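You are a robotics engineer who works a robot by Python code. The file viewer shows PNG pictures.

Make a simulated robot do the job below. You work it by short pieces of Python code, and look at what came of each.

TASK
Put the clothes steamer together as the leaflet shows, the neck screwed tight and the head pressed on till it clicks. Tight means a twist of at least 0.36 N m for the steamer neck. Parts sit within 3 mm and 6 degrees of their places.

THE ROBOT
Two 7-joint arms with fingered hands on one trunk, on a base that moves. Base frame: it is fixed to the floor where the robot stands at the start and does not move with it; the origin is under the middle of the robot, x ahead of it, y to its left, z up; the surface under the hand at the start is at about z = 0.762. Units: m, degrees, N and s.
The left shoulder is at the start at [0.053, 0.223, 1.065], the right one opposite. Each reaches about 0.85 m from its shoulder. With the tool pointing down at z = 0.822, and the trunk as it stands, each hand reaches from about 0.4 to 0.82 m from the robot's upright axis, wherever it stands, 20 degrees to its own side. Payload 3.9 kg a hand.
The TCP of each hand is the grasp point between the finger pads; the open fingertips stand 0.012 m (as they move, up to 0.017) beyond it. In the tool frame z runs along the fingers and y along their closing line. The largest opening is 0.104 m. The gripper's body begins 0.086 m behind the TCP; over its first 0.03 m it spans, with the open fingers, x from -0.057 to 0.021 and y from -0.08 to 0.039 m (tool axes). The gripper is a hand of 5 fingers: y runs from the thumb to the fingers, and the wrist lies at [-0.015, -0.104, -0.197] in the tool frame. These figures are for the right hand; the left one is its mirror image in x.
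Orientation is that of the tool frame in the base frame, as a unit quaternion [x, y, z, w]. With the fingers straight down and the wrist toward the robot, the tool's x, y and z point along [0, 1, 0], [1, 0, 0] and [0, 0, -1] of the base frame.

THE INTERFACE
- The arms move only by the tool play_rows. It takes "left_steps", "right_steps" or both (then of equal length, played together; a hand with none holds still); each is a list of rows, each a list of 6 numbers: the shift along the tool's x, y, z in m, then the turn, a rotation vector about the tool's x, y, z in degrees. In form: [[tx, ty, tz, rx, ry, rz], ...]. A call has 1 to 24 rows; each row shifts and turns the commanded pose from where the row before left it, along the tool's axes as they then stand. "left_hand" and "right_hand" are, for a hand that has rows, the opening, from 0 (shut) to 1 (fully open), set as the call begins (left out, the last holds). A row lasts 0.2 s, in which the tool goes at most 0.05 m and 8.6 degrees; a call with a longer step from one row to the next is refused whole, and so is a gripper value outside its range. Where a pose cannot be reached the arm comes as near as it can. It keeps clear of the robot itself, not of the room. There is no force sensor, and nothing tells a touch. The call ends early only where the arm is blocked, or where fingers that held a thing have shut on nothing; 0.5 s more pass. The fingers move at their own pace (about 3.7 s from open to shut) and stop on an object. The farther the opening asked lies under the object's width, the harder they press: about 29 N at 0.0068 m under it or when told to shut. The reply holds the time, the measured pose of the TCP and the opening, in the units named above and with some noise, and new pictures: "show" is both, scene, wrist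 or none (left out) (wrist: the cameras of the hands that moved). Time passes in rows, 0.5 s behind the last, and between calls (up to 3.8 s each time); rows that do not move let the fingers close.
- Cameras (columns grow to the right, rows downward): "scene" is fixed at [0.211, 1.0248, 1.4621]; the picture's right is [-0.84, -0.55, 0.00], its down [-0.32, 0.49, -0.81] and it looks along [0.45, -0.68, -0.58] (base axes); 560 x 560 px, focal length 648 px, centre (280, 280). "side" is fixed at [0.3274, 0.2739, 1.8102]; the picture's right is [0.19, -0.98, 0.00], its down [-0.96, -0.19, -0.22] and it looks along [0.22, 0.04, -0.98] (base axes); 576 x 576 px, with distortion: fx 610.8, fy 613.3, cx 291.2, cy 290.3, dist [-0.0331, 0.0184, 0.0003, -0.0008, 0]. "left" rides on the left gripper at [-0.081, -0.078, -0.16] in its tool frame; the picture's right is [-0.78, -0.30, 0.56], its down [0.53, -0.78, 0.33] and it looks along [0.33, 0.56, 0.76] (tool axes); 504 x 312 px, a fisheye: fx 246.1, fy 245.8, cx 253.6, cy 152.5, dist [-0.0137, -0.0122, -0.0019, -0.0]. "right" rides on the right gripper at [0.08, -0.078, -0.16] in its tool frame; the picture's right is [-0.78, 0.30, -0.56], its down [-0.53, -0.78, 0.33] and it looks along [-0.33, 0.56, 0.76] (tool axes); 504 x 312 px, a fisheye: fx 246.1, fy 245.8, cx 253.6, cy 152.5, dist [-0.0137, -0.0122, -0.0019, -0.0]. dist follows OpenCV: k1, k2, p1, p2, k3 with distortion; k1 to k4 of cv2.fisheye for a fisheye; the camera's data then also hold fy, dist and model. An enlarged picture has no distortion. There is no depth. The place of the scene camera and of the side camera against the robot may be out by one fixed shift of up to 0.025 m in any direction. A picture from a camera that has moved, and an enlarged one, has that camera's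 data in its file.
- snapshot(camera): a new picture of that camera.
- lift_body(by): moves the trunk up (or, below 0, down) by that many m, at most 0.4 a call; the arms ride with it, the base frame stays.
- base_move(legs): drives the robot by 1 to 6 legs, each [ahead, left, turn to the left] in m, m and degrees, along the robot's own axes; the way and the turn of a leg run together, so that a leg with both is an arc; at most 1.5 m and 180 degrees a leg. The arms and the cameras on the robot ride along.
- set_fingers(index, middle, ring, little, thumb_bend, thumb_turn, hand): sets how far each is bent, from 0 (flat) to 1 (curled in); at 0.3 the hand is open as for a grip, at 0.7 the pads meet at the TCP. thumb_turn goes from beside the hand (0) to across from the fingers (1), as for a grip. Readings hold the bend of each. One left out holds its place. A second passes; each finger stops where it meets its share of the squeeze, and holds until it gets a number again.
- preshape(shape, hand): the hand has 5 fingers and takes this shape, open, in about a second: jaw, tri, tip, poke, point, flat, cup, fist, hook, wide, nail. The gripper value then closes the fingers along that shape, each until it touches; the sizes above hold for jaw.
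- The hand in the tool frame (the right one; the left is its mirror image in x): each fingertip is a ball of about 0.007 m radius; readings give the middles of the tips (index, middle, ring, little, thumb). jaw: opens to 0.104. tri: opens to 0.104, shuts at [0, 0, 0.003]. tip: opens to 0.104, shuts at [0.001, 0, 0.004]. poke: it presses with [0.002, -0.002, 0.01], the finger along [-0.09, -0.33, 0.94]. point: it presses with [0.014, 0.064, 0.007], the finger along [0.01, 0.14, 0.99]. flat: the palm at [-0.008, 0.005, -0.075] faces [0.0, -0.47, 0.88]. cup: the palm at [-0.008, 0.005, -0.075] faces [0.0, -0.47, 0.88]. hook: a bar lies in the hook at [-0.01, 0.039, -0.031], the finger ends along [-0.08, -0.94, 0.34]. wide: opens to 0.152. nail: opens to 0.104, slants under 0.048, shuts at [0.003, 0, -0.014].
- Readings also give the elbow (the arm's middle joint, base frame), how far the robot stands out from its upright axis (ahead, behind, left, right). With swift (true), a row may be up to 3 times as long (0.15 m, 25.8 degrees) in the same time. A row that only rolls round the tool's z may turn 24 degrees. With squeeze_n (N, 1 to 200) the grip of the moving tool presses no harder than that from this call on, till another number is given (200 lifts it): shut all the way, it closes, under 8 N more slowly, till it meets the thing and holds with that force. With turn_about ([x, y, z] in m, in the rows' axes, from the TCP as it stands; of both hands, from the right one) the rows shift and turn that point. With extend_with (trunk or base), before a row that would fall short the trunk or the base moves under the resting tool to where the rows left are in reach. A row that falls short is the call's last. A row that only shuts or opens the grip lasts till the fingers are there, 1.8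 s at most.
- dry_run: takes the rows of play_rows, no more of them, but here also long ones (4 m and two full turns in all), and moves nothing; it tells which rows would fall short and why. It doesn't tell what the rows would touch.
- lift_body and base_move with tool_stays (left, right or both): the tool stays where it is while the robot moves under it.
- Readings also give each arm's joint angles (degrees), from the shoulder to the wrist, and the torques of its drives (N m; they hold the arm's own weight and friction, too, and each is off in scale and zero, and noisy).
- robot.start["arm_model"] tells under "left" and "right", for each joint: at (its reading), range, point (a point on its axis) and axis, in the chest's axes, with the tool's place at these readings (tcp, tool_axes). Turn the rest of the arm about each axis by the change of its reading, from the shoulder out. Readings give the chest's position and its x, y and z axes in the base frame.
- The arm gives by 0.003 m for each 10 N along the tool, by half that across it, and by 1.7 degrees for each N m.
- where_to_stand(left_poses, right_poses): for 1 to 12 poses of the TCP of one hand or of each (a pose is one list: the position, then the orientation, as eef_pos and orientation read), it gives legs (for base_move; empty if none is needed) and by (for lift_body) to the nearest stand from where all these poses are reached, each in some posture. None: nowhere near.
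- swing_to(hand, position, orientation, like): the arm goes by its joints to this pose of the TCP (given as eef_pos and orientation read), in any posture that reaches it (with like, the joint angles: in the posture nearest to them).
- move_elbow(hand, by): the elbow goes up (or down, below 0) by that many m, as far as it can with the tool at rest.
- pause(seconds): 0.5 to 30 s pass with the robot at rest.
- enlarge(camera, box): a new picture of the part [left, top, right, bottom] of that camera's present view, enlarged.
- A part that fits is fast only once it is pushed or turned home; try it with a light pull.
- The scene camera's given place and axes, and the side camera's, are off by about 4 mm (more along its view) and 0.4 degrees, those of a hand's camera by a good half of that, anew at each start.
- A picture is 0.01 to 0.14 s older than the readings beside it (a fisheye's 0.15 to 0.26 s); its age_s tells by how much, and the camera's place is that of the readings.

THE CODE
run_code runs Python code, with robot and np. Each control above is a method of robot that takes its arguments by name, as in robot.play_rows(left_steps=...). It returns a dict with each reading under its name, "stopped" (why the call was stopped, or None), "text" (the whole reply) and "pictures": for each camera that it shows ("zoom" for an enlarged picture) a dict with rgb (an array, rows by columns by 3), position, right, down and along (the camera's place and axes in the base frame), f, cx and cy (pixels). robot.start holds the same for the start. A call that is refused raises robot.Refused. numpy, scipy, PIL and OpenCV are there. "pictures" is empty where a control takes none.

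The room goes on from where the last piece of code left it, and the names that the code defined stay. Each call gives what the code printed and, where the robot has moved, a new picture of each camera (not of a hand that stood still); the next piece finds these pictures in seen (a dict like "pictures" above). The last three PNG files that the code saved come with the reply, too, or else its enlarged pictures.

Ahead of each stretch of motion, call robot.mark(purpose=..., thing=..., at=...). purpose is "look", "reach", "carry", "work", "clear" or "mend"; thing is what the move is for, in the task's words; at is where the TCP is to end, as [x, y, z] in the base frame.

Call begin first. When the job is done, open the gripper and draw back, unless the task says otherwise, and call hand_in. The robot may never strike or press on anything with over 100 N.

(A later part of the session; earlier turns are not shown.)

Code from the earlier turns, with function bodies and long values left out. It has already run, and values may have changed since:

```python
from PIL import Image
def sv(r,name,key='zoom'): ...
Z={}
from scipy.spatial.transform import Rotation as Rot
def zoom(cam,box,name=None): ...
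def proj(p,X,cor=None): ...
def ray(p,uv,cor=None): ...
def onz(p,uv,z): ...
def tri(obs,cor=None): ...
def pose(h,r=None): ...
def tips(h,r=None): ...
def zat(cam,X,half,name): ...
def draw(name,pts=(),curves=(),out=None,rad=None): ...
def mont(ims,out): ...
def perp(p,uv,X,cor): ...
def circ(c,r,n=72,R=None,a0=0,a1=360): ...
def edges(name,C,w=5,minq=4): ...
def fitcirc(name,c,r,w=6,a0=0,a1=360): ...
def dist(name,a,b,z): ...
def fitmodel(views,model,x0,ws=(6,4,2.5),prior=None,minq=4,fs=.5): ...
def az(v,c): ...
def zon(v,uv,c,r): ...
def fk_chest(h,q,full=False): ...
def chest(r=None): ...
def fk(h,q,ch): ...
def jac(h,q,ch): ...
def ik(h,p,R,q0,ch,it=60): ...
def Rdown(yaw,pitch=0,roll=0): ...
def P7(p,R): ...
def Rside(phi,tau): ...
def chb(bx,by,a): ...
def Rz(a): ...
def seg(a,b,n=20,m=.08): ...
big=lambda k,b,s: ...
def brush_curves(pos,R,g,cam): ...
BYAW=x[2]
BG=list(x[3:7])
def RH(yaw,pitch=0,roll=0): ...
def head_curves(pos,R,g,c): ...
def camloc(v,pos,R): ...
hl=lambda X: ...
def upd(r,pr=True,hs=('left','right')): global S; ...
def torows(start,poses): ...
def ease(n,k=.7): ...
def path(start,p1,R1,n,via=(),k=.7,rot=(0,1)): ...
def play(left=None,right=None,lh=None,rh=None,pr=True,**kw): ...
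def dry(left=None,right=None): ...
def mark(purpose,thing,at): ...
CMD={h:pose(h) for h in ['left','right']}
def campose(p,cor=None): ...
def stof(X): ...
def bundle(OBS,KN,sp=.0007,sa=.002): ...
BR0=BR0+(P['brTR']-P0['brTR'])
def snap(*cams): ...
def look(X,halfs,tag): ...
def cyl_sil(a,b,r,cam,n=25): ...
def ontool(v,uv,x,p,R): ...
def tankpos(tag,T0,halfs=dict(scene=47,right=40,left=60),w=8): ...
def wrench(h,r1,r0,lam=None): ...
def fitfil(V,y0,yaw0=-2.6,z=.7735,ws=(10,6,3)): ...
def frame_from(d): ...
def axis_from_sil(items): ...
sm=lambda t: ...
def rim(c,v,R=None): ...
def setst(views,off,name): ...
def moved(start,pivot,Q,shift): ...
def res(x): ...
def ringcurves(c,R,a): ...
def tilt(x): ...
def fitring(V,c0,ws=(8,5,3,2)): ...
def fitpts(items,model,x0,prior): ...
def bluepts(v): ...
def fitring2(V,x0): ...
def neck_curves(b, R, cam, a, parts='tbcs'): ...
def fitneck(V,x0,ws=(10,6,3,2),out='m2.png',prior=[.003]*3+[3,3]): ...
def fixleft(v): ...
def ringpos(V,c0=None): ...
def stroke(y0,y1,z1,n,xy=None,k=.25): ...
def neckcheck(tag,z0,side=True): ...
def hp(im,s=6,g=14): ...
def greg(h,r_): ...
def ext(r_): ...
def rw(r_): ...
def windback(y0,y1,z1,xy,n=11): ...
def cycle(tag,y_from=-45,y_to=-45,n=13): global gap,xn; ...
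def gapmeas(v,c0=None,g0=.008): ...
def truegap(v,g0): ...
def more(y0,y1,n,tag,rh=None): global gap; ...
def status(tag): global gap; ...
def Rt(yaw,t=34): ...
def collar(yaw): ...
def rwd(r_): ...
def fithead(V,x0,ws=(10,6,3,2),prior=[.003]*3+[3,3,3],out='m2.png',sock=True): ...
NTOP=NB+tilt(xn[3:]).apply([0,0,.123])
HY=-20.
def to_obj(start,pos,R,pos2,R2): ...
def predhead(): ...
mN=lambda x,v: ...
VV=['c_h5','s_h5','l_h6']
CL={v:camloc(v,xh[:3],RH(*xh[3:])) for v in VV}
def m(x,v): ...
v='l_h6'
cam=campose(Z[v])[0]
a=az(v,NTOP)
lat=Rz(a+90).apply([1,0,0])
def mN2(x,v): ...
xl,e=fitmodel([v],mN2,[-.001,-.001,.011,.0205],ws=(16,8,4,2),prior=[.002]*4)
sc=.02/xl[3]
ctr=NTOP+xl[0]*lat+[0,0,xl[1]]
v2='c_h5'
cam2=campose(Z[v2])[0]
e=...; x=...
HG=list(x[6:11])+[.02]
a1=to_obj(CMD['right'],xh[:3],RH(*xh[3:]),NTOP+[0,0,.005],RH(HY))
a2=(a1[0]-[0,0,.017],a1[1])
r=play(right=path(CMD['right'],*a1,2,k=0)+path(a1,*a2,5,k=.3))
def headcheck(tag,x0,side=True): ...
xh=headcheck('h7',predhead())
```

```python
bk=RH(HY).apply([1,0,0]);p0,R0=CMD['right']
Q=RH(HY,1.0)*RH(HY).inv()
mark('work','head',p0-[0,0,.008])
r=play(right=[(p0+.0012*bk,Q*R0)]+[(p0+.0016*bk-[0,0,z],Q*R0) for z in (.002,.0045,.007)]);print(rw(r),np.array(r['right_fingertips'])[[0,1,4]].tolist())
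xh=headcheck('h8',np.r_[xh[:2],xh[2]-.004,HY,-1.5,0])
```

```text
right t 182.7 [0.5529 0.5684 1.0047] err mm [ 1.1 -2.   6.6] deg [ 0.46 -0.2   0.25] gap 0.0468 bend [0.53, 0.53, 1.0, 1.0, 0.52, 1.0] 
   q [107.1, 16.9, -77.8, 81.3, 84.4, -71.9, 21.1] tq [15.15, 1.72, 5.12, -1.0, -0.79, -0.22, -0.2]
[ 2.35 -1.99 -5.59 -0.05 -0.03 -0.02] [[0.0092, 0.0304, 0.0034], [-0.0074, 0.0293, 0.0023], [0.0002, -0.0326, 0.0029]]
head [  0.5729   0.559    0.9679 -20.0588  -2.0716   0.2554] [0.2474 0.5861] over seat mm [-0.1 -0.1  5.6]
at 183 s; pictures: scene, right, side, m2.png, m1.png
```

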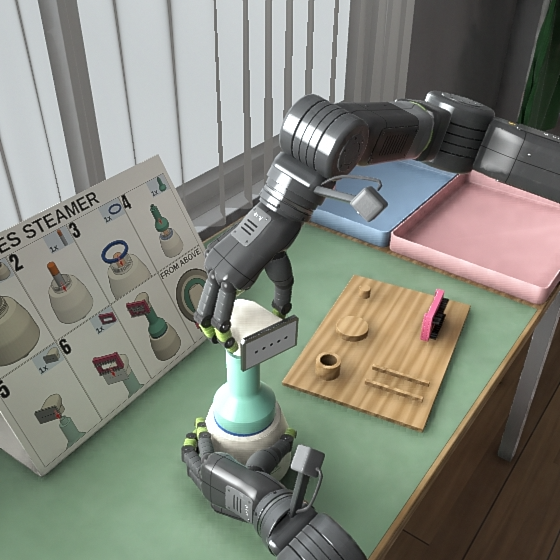

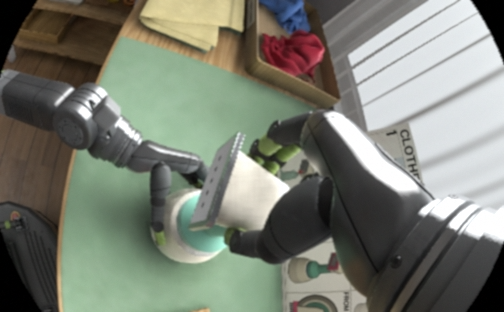

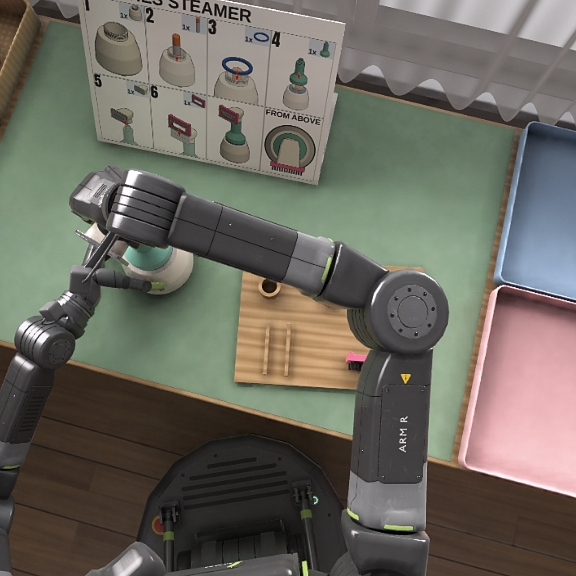

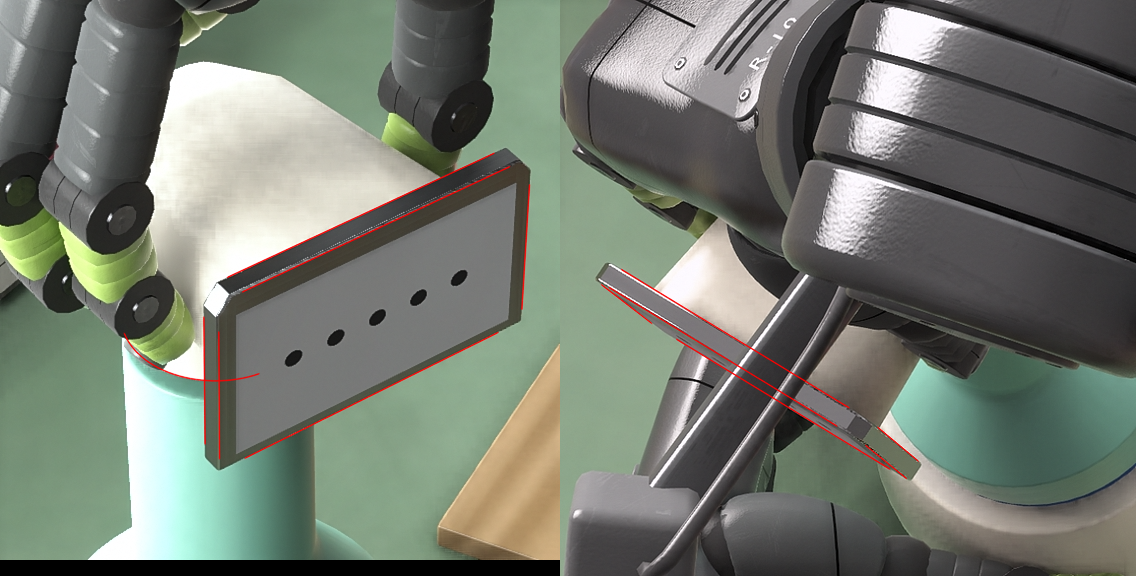

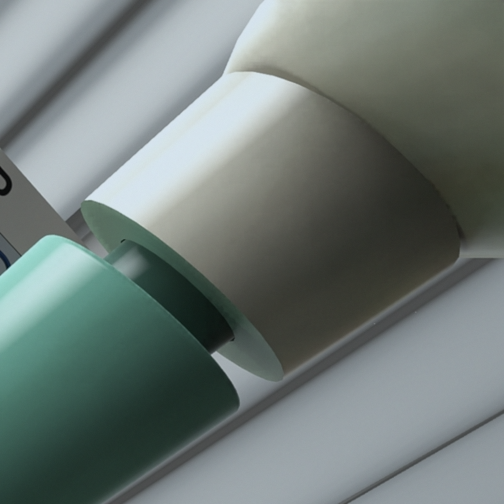

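```python
fd=np.array([-.09,-.33,.94]);fd/=np.linalg.norm(fd);PK=np.array([.002,-.002,.01])
Rb=Rdown(66);RPK=Rot.align_vectors([[0,0,-1]],[Rb.apply(fd)])[0]*Rb
bias=np.array([.001,-.002,.003])
def pk(z,off=(0,0)):return (np.r_[NTOP[:2]+off,z]-RPK.apply(PK)-bias,RPK)
p0,R0=CMD['right'];tg=pk(1.052)
mark('work','head',pk(1.0185)[0])
r=play(right=[(p0+[0,0,.002],R0)]*3+path((p0+[0,0,.002],R0),*tg,8,via=[p0+[0,0,.055]],rot=(.35,1)),rh=.68,squeeze_n=200)
r=upd(robot.preshape(shape='poke',hand='right'),hs=('right',));print(tips('right'),r['right_fingertips']);RFREE=r
xh=headcheck('h9',xh)
V=look(NTOP+[0,0,.075],dict(scene=62,right=65),'h10');mont([draw(v,[np.r_[NTOP[:2],1.024],tips('right')[0]]) for v in V],'m1.png')
```

```text
right t 185.9 [0.5757 0.5555 1.0616] err mm [ 1.6 -3.2  2.7] deg [-0.19 -0.15 -0.18] gap 0.0693 bend [0.43, 0.43, 0.95, 0.96, 0.43, 0.99] 
   q [104.0, 28.2, -71.0, 91.2, 80.9, -56.8, 22.5] tq [18.05, -0.32, 7.74, -0.42, -0.31, 1.02, -0.01]
right t 187.5 [0.5758 0.5552 1.0616] err mm [ 1.7 -3.5  2.7] deg [-0.21 -0.24 -0.31] gap 0.0001 bend [0.6, 0.9, 0.92, 0.93, 0.0, 0.06] 
   q [104.0, 28.2, -71.0, 91.2, 80.9, -56.8, 22.6] tq [17.8, -0.02, 8.12, -0.15, -0.26, 1.1, -0.1]
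[[0.5804 0.5683 1.0611]
 [0.5809 0.5356 1.0986]
 [0.5927 0.523  1.1039]
 [0.6027 0.5145 1.1097]
 [0.5558 0.5941 1.1076]] [[0.0009, 0.0129, 0.0051], [-0.0093, -0.0026, -0.0411], [-0.0246, -0.0069, -0.0496], [-0.0366, -0.0082, -0.0573], [0.0376, 0.0403, -0.0314]]
head [  0.5729   0.5591   0.9679 -20.0225  -2.0445   0.2813] [0.258  0.5101] over seat mm [-0.1 -0.   5.5]
at 187 s; pictures: scene, right, side, m2.png, m1.png
```

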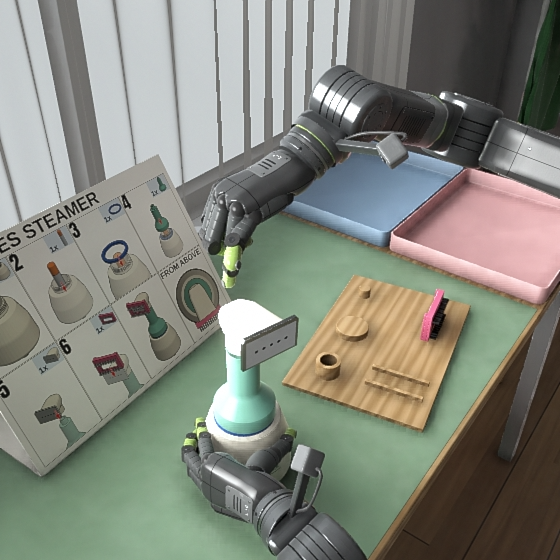

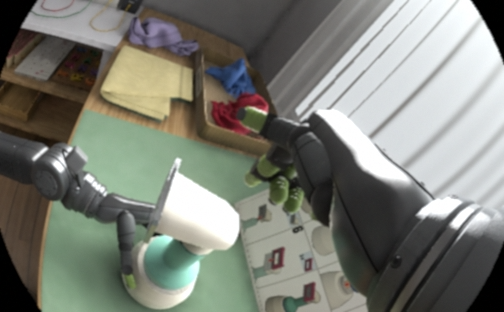

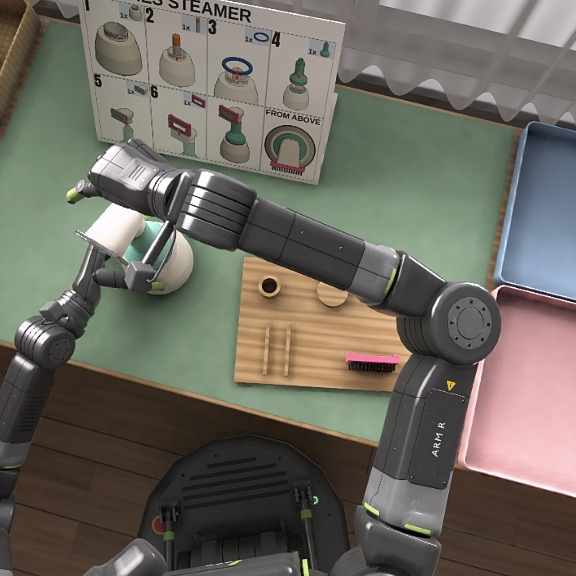

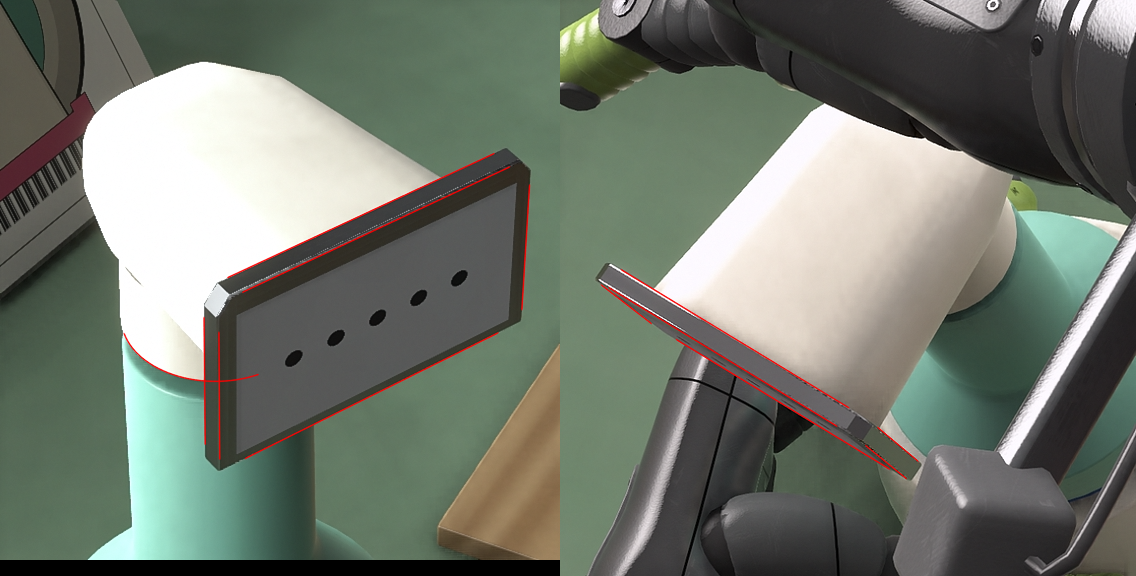

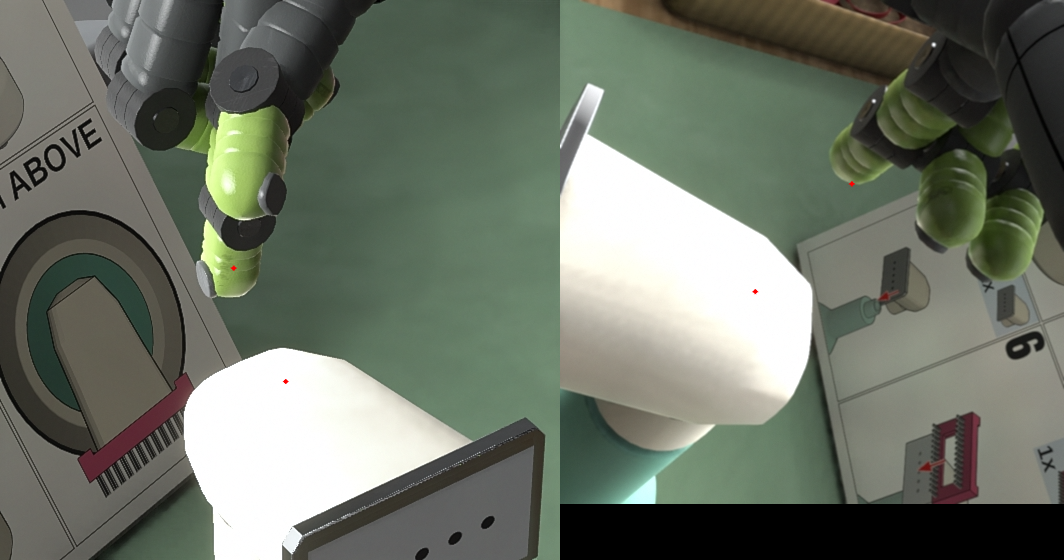

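```python
r=play(right=path(CMD['right'],*pk(1.032),4));print(tips('right')[0],r['right_fingertips'],rw(r));RFREE=r
V=look(NTOP+[0,0,.06],dict(scene=62,right=55),'h11');mont([draw(v,[np.r_[NTOP[:2],1.024],tips('right')[0]]) for v in V],'m1.png')
```

```text
right t 188.8 [0.5756 0.5552 1.0416] err mm [ 1.5 -3.5  2.7] deg [-0.19 -0.15 -0.18] gap 0.0001 bend [0.71, 0.93, 0.95, 0.96, 1.0, 0.98] 
   q [101.7, 28.9, -71.7, 92.8, 78.8, -55.1, 23.2] tq [16.77, 0.21, 8.26, -0.1, -0.28, 0.97, -0.04]
[0.574  0.558  1.0386] [[0.0023, 0.0008, 0.0037], [-0.0086, -0.0029, -0.0476], [-0.0247, -0.0073, -0.0561], [-0.0367, -0.0096, -0.0623], [0.0074, -0.0037, -0.0409]] [ 0.28 -0.66 -0.08  0.03  0.07  0.07]
at 189 s; pictures: scene, right, side, m1.png
```

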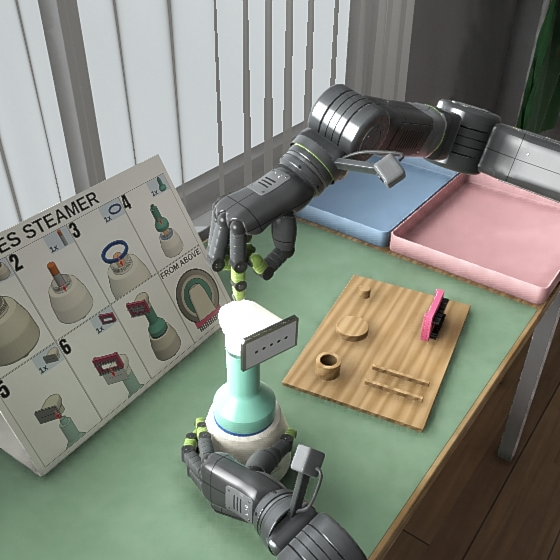

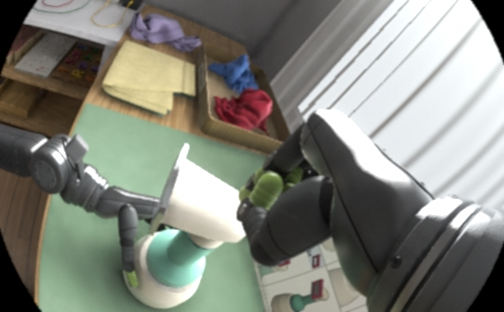

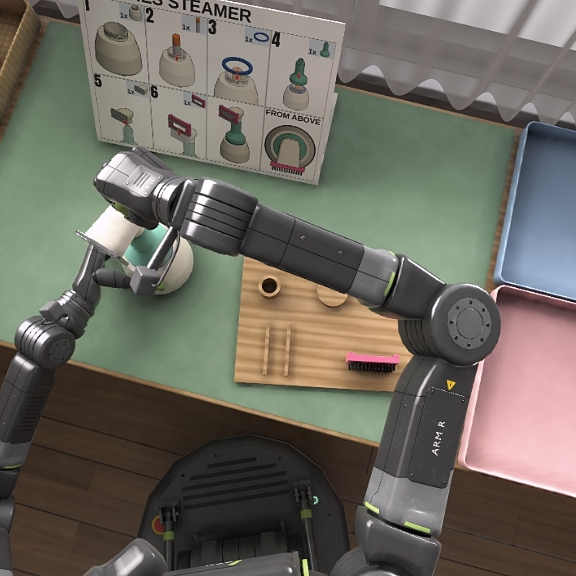

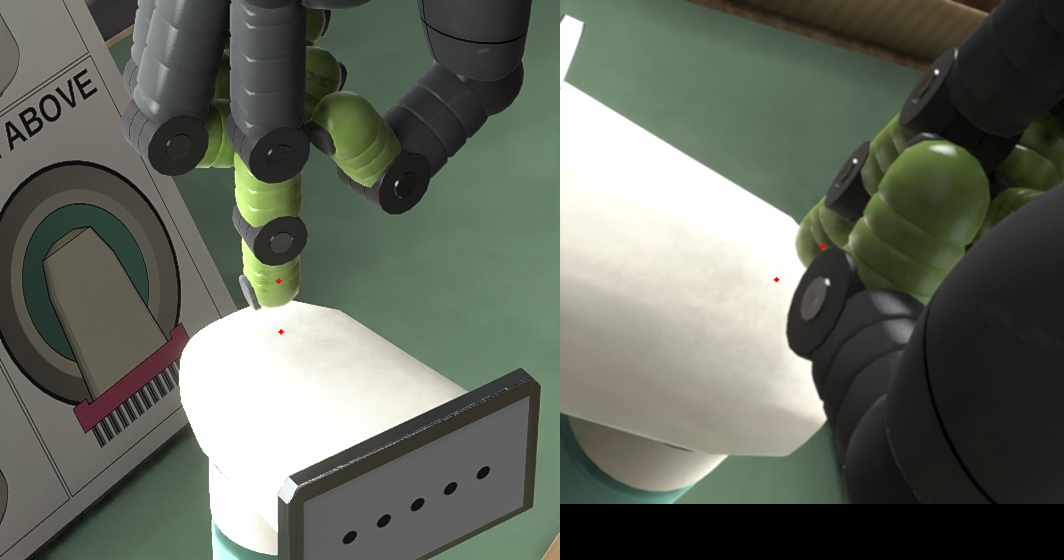

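```python
off=np.array([-.0005,.0008])
r=play(right=[pk(z,off) for z in (1.028,1.0245,1.022,1.0195,1.017,1.015,1.0135)]);print(tips('right')[0],r['right_fingertips'][0],'force',rw(r))
xh=headcheck('h12',np.r_[NTOP[:2],.965,HY,-1,0])
```

```text
right t 190.8 [0.575  0.5573 1.0298] err mm [ 1.4 -2.2  9.4] deg [ 0.58 -0.44 -0.12] gap 0.0001 bend [0.69, 0.93, 0.95, 0.96, 1.0, 1.0] 
   q [100.6, 29.6, -72.8, 93.8, 77.4, -52.9, 23.9] tq [10.81, 0.16, 2.74, -0.09, 0.03, -0.87, -0.25]
[0.5751 0.5618 1.0272] [0.0014, 0.003, 0.004] force [  0.77  -0.54 -11.62   0.02   0.14   0.21]
head [  0.5728   0.559    0.9667 -20.287   -1.2775  -3.1379] [0.2713 0.5267] over seat mm [-0.2 -0.2  4.4]
at 191 s; pictures: scene, right, side, m2.png, m1.png
```

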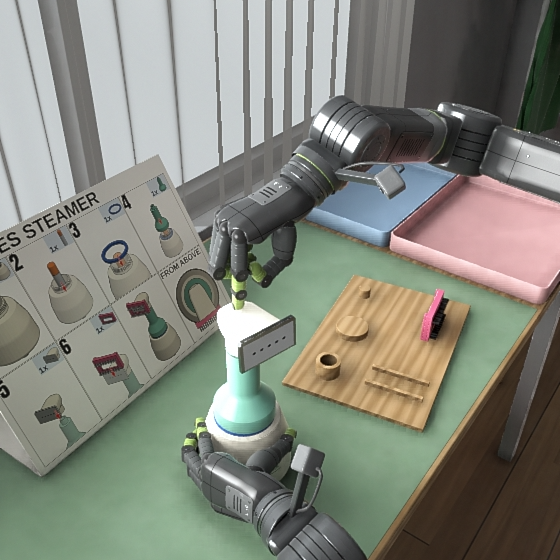

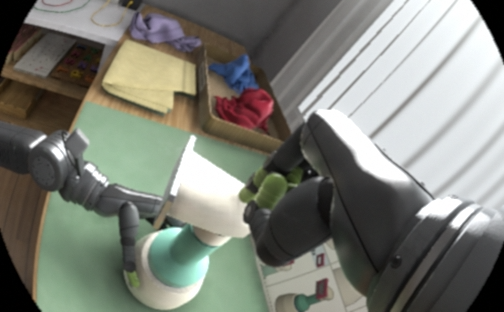

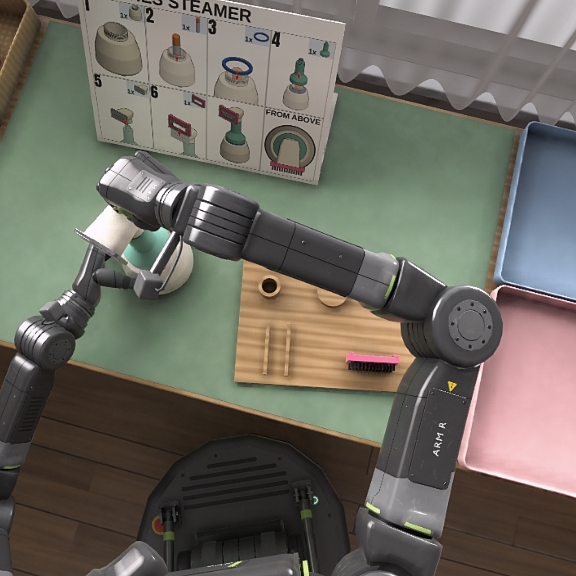

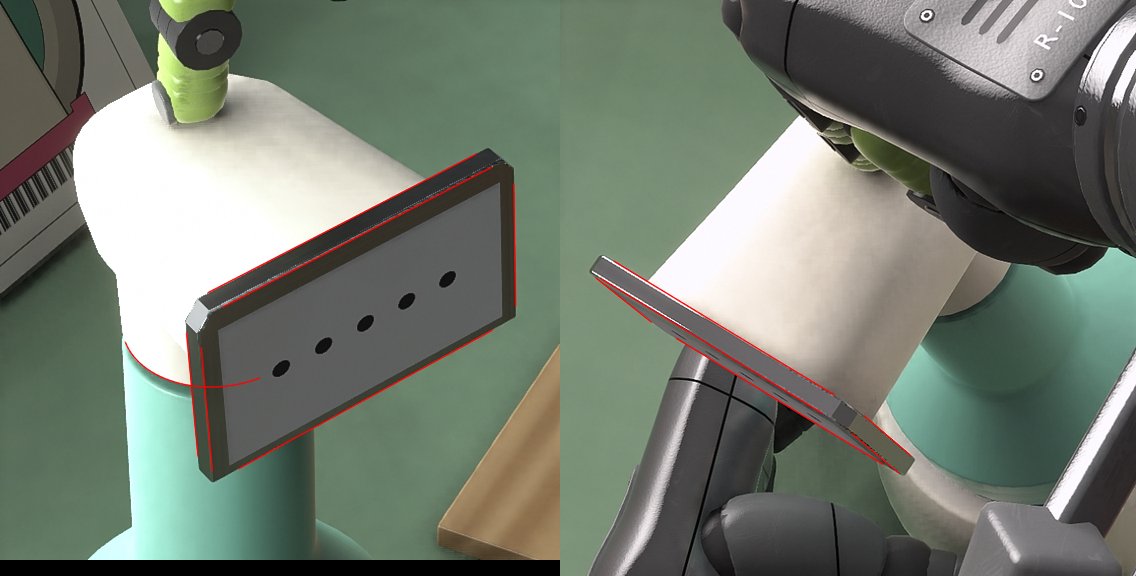

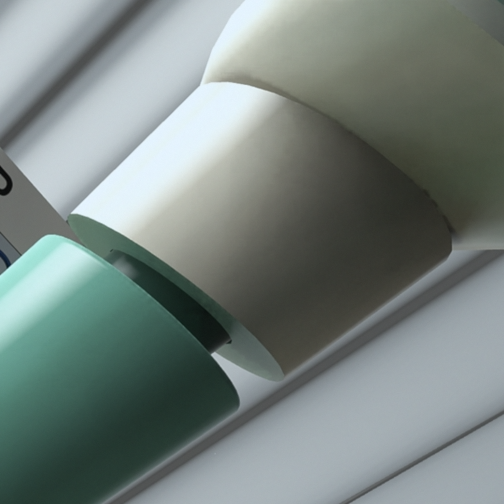

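```python
ly=RH(HY).apply([0,1,0])[:2]
r=play(right=[pk(z,off-ly*s_+bk[:2]*.0005) for z,s_ in ((1.013,.002),(1.0115,.0035),(1.0095,.0042),(1.0075,.0048),(1.0055,.0052))]);print(tips('right')[0],r['right_fingertips'][0],'force',rw(r))
xh=headcheck('h13',np.r_[NTOP[:2],.964,HY,-.5,-.5])
```

```text
right t 192.3 [0.5752 0.553  1.0245] err mm [ 2.9 -1.5 12.1] deg [ 0.93 -0.49 -0.26] gap 0.0001 bend [0.69, 0.93, 0.95, 0.96, 1.0, 1.0] 
   q [99.8, 30.7, -72.8, 95.3, 76.6, -52.2, 24.4] tq [8.56, -0.19, 0.15, 0.79, 0.47, -2.07, -0.28]
[0.5755 0.5592 1.0214] [0.0019, 0.0043, 0.0051] force [ -2.08  -2.46 -16.31  -0.13   0.04  -0.02]
head [  0.5729   0.5591   0.9623 -19.5332  -0.2763   0.6248] [0.2262 0.4742] over seat mm [-0.1 -0.  -0.1]
at 192 s; pictures: scene, right, side, m2.png, m1.png
```

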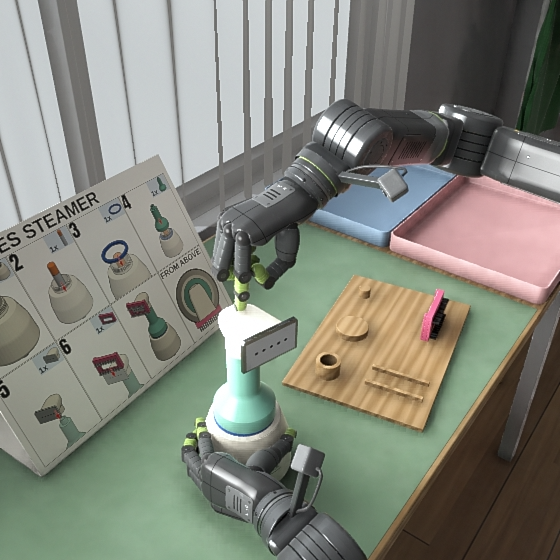

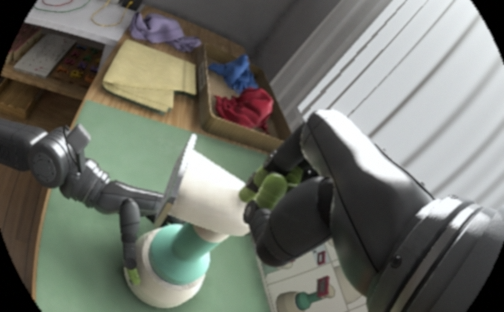

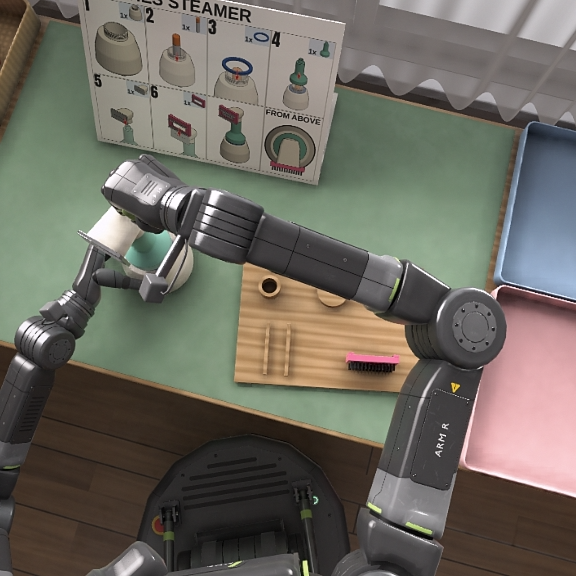

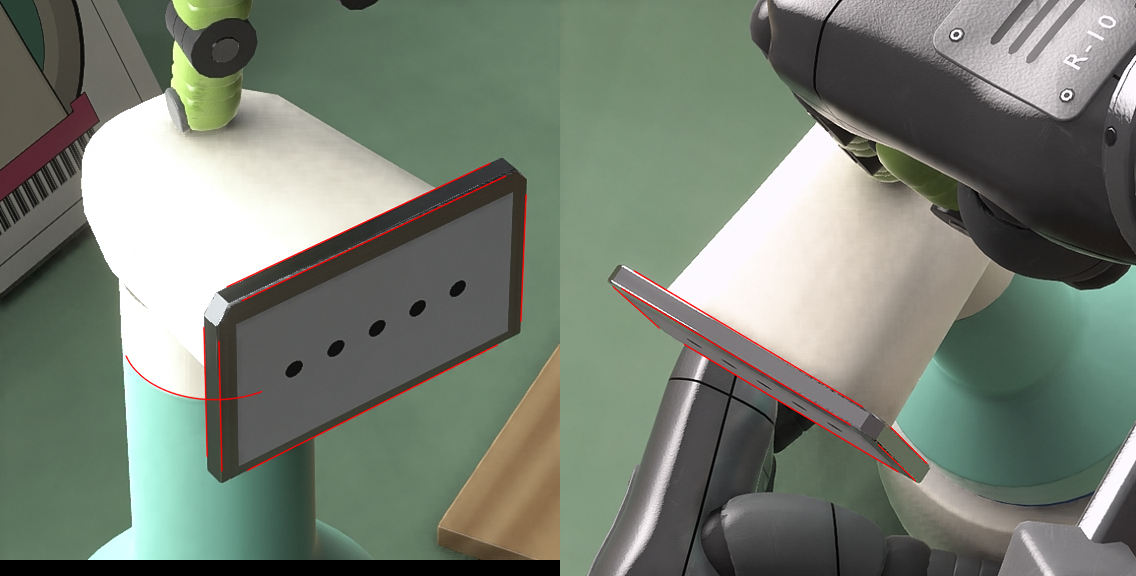

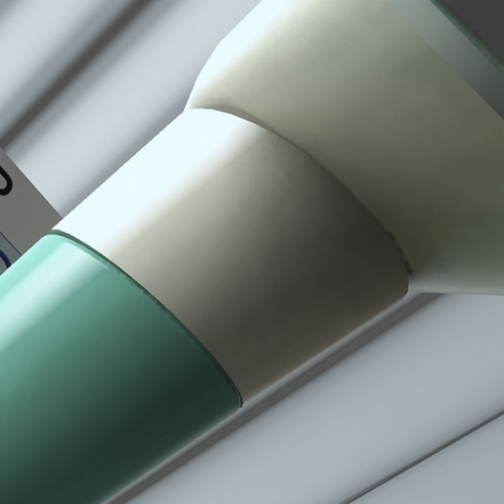

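```python
RHP=Rdown(70.5);bias=np.array([.0015,-.003,.003])
PH=np.r_[xh[:2],.9623+.037]-RHP.apply([.001,0,.004])-bias
mark('reach','head',PH)
p0=CMD['right'][0]
r=play(right=path(CMD['right'],PH+[0,0,.05],RHP,7,via=[p0+[0,0,.03]],rot=(.45,1)))
r=upd(robot.preshape(shape='tip',hand='right'),hs=('right',));print(r['right_fingertips'])
xh=headcheck('h14',np.r_[NTOP[:2],.9623,HY,0,0])
```

```text
right t 194.3 [0.5728 0.5592 1.0524] err mm [ 0.5 -2.6  2.1] deg [ 0.25  0.07 -0.2 ] gap 0.0001 bend [0.71, 0.93, 0.95, 0.96, 1.0, 1.0] 
   q [110.5, 16.5, -74.3, 74.0, 90.3, -74.6, 9.6] tq [18.39, 0.89, 7.44, -0.03, -0.28, 0.88, 0.05]
right t 195.2 [0.5729 0.5593 1.0523] err mm [ 0.6 -2.5  2. ] deg [ 0.25  0.07 -0.2 ] gap 0.0948 bend [0.32, 0.93, 0.95, 0.96, 0.34, 0.98] 
   q [110.5, 16.6, -74.3, 74.1, 90.2, -74.5, 9.6] tq [18.33, 0.82, 7.68, -0.2, -0.09, 0.85, -0.04]
[[0.0001, 0.055, 0.0023], [-0.0086, -0.0029, -0.0476], [-0.0247, -0.0073, -0.0561], [-0.0367, -0.0096, -0.0623], [0.0016, -0.0569, 0.0021]]
head [  0.5729   0.5592   0.9623 -19.4968  -0.1711   0.6102] [0.2034 0.3691] over seat mm [-0.1  0.  -0. ]
at 195 s; pictures: scene, right, side, m2.png, m1.png
```

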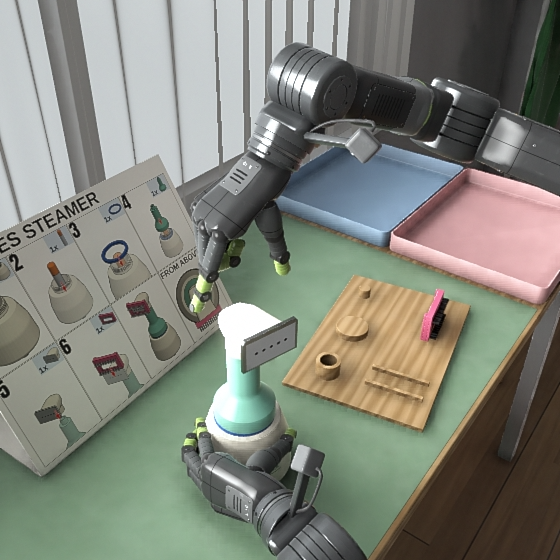

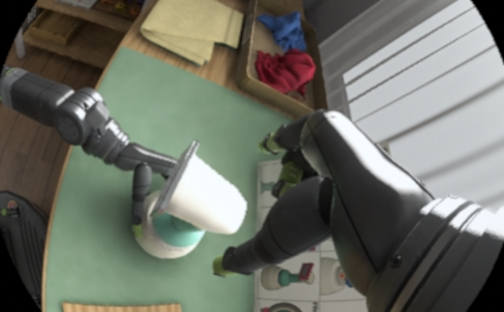

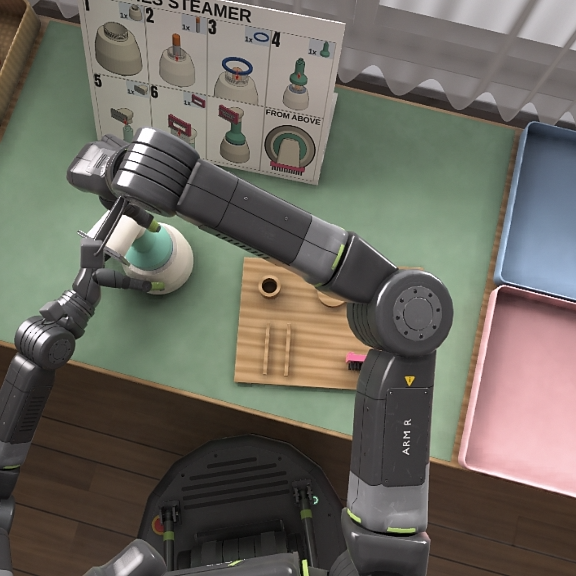

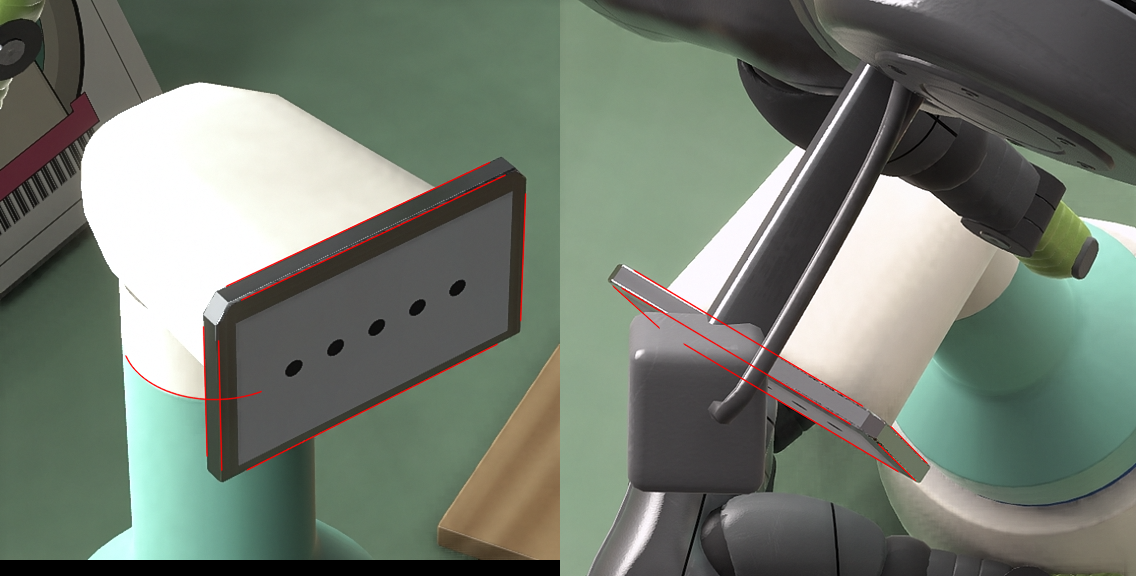

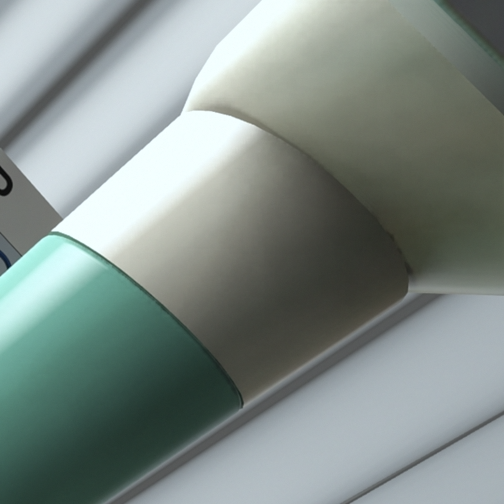

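```python
PH=PH+[.0007,-.0004,.0008]
r=play(right=path(CMD['right'],PH,RHP,6)+[(PH,RHP)]*5,rh=.385,squeeze_n=14);print(rw(r),np.array(r['right_fingertips'])[[0,4]].tolist())
mark('work','head',PH+[0,0,.006])
r=play(right=[(PH+[0,0,z],RHP) for z in (.002,.0045,.007)]);print('pull',rw(r),np.array(r['right_fingertips'])[[0,4]].tolist())
xh=headcheck('h15',xh)
```

```text
right t 198.0 [0.5741 0.5601 1.0048] err mm [ 1.1 -1.3  3.7] deg [ 0.56 -0.1  -0.31] gap 0.041 bend [0.54, 1.0, 1.0, 1.0, 0.54, 1.0] 
   q [106.3, 18.6, -77.0, 78.6, 87.3, -69.5, 11.3] tq [16.37, 0.67, 6.03, 0.63, 0.22, -0.16, -0.09]
[-2.16 -3.34 -3.42  0.05  0.01  0.05] [[0.0003, 0.027, 0.0042], [0.0001, -0.0317, 0.0028]]
right t 199.2 [0.5738 0.5613 1.0061] err mm [ 0.8 -0.1 -2. ] deg [ 0.13  0.09 -0.2 ] gap 0.0409 bend [0.54, 1.0, 1.0, 1.0, 0.55, 1.0] 
   q [106.6, 18.3, -76.8, 77.9, 87.7, -70.3, 11.0] tq [21.25, 1.1, 9.04, -0.88, -0.33, 0.61, -0.11]
pull [ 0.47 -2.85  5.18 -0.22  0.07  0.06] [[-0.001, 0.0266, 0.0041], [0.0001, -0.0317, 0.0028]]
head [  0.5729   0.559    0.9623 -19.4153  -0.0762   0.6226] [0.2332 0.4727] over seat mm [-0.1 -0.2 -0. ]
at 199 s; pictures: scene, right, side, m2.png, m1.png
```

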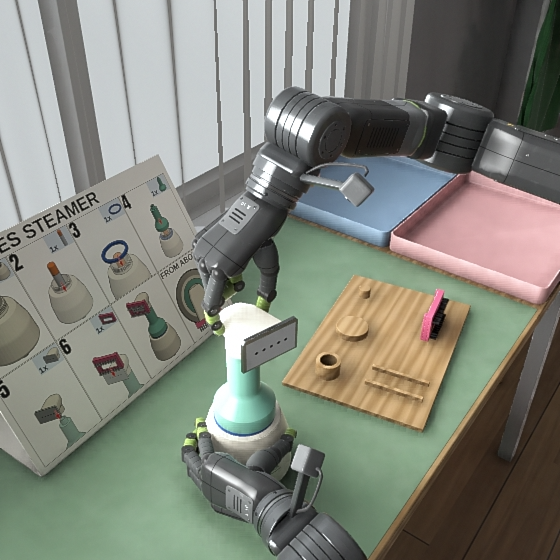

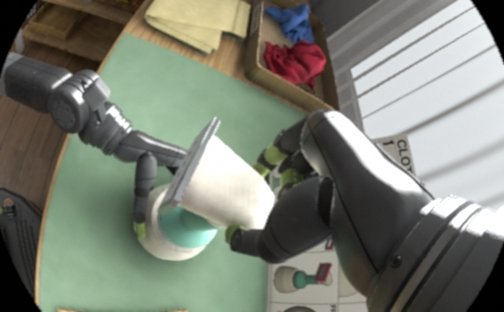

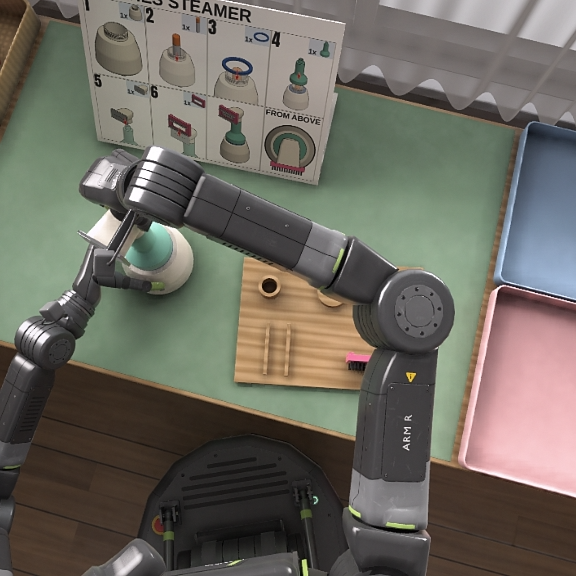

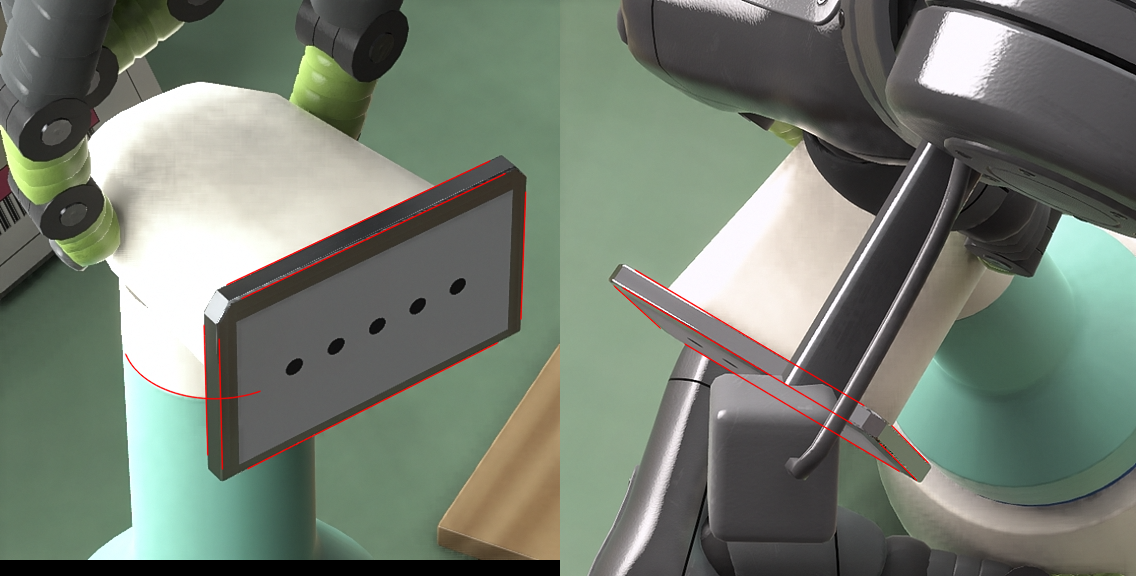

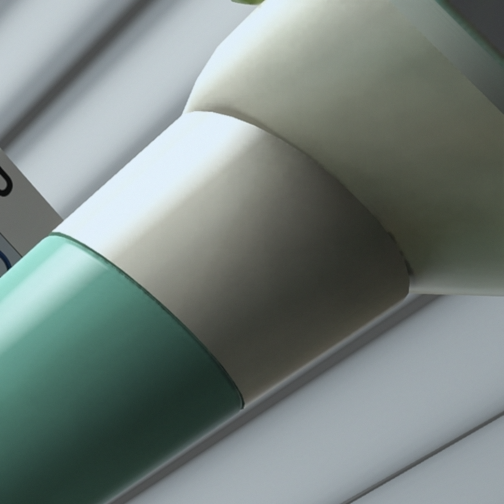

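```python
BR0[2]=.7688
RB=Rt(97.6,22);BGP=BR0+Rz(BYAW).apply([-.0075,0,.041]);GB=BGP-RB.apply([0.0003,0,.0035]);bias=np.array([.001,-.003,.002])
preB=GB-bias+[0,0,.025];p0,R0=CMD['right']
mark('clear','head',p0+[0,0,.04])
pr_=[(p0-[0,0,.003],R0)]*2+path((p0-[0,0,.003],R0),preB,RB,20,via=[p0+[0,0,.08],p0+[0,-.02,.09],[.53,.35,1.02],preB+[0,0,.09]],k=.85,rot=(.2,.9))
print([p.round(3).tolist() for p,R in pr_],np.linalg.norm(np.array(torows(CMD['right'],pr_))[:,:3],axis=1).max())
mark('reach','brush',GB)
r=play(right=pr_,rh=.98);print(np.array(r['right_fingertips'])[[0,4]].tolist())
xh=headcheck('h16',xh)
def brush_curves(pos,R,g,c):
    hl,H,D,lip=g;L=[]
    if c[2]>H:
        L.append(seg([-lip,-hl+.011,H],[-lip,hl-.011,H],30,.02))
        for s in (1,-1):L.append(seg([0,s*hl,H],[0,s*(hl-.009),H],6,.15));L.append(seg([-D,s*hl,H],[0,s*hl,H],8))
    L.append(seg([-D,-hl,H],[-D,hl,H],30,.03))
    for s in (1,-1):
        if c[1]*s>hl:
            L.append(seg([0,s*hl,0],[0,s*hl,H],20));L.append(seg([-D,s*hl,0],[-D,s*hl,H],20));L.append(seg([-D,s*hl,0],[0,s*hl,0],8))
        elif c[0]<-D:L.append(seg([-D,s*hl,0],[-D,s*hl,H],14))
    return [pos+R.apply(l) for l in L]
def fitbrush(V,x0,ws=(12,8,4,2),prior=[.003]*3+[3,3,3],out='m1.png',extra=None):
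    x0=np.array(x0,float);CL={v:camloc(v,x0[:3],RH(*x0[3:])) for v in V}
    m=lambda x,v:brush_curves(x[:3],RH(*x[3:]),BG,CL[v])
    x,e=fitmodel(V,m,x0,ws=ws,prior=prior);mont([draw(v,extra if extra is not None else (),curves=m(x,v),rad=.007) for v in V],out);return x,e
V=look(BGP,dict(scene=47,side=48,right=62),'b1')
xb,e=fitbrush(V,np.r_[BR0,BYAW,0,0],extra=tips('right')[[0,4]]);print(xb,e,BR0)
```

```text
[[0.573, 0.561, 1.005], [0.573, 0.561, 1.005], [0.573, 0.561, 1.012], [0.573, 0.561, 1.026], [0.572, 0.556, 1.044], [0.569, 0.54, 1.06], [0.564, 0.513, 1.063], [0.557, 0.484, 1.058], [0.55, 0.452, 1.048], [0.542, 0.419, 1.036], [0.533, 0.386, 1.021], [0.525, 0.353, 1.005], [0.516, 0.32, 0.988], [0.507, 0.289, 0.97], [0.499, 0.26, 0.951], [0.492, 0.233, 0.931], [0.485, 0.21, 0.912], [0.479, 0.192, 0.892], [0.475, 0.178, 0.873], [0.473, 0.17, 0.856], [0.472, 0.167, 0.843], [0.472, 0.167, 0.836]] 0.03787860500381291
right t 204.6 [0.4727 0.1628 0.8384] err mm [ 1.  -3.8  2.5] deg [ 0.16  0.09 -0.15] gap 0.1036 bend [0.31, 0.93, 0.95, 0.96, 0.3, 0.97] 
   q [74.8, 79.0, -71.9, 104.6, 126.6, -79.5, -50.6] tq [9.72, 3.86, 7.35, 0.58, 0.76, 0.05, -0.01]
[[0.0001, 0.0587, 0.0037], [-0.0004, -0.0592, 0.0015]]
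head [  0.5727   0.559    0.9622 -19.3775  -0.0588   0.5731] [0.2485 0.5168] over seat mm [-0.3 -0.1 -0.1]
[0.4786 0.1642 0.7687 7.6585 0.0527 0.0484] [0.237  0.4837] [0.4786 0.1644 0.7688]
at 205 s; pictures: scene, right, side, m2.png, m1.png
```

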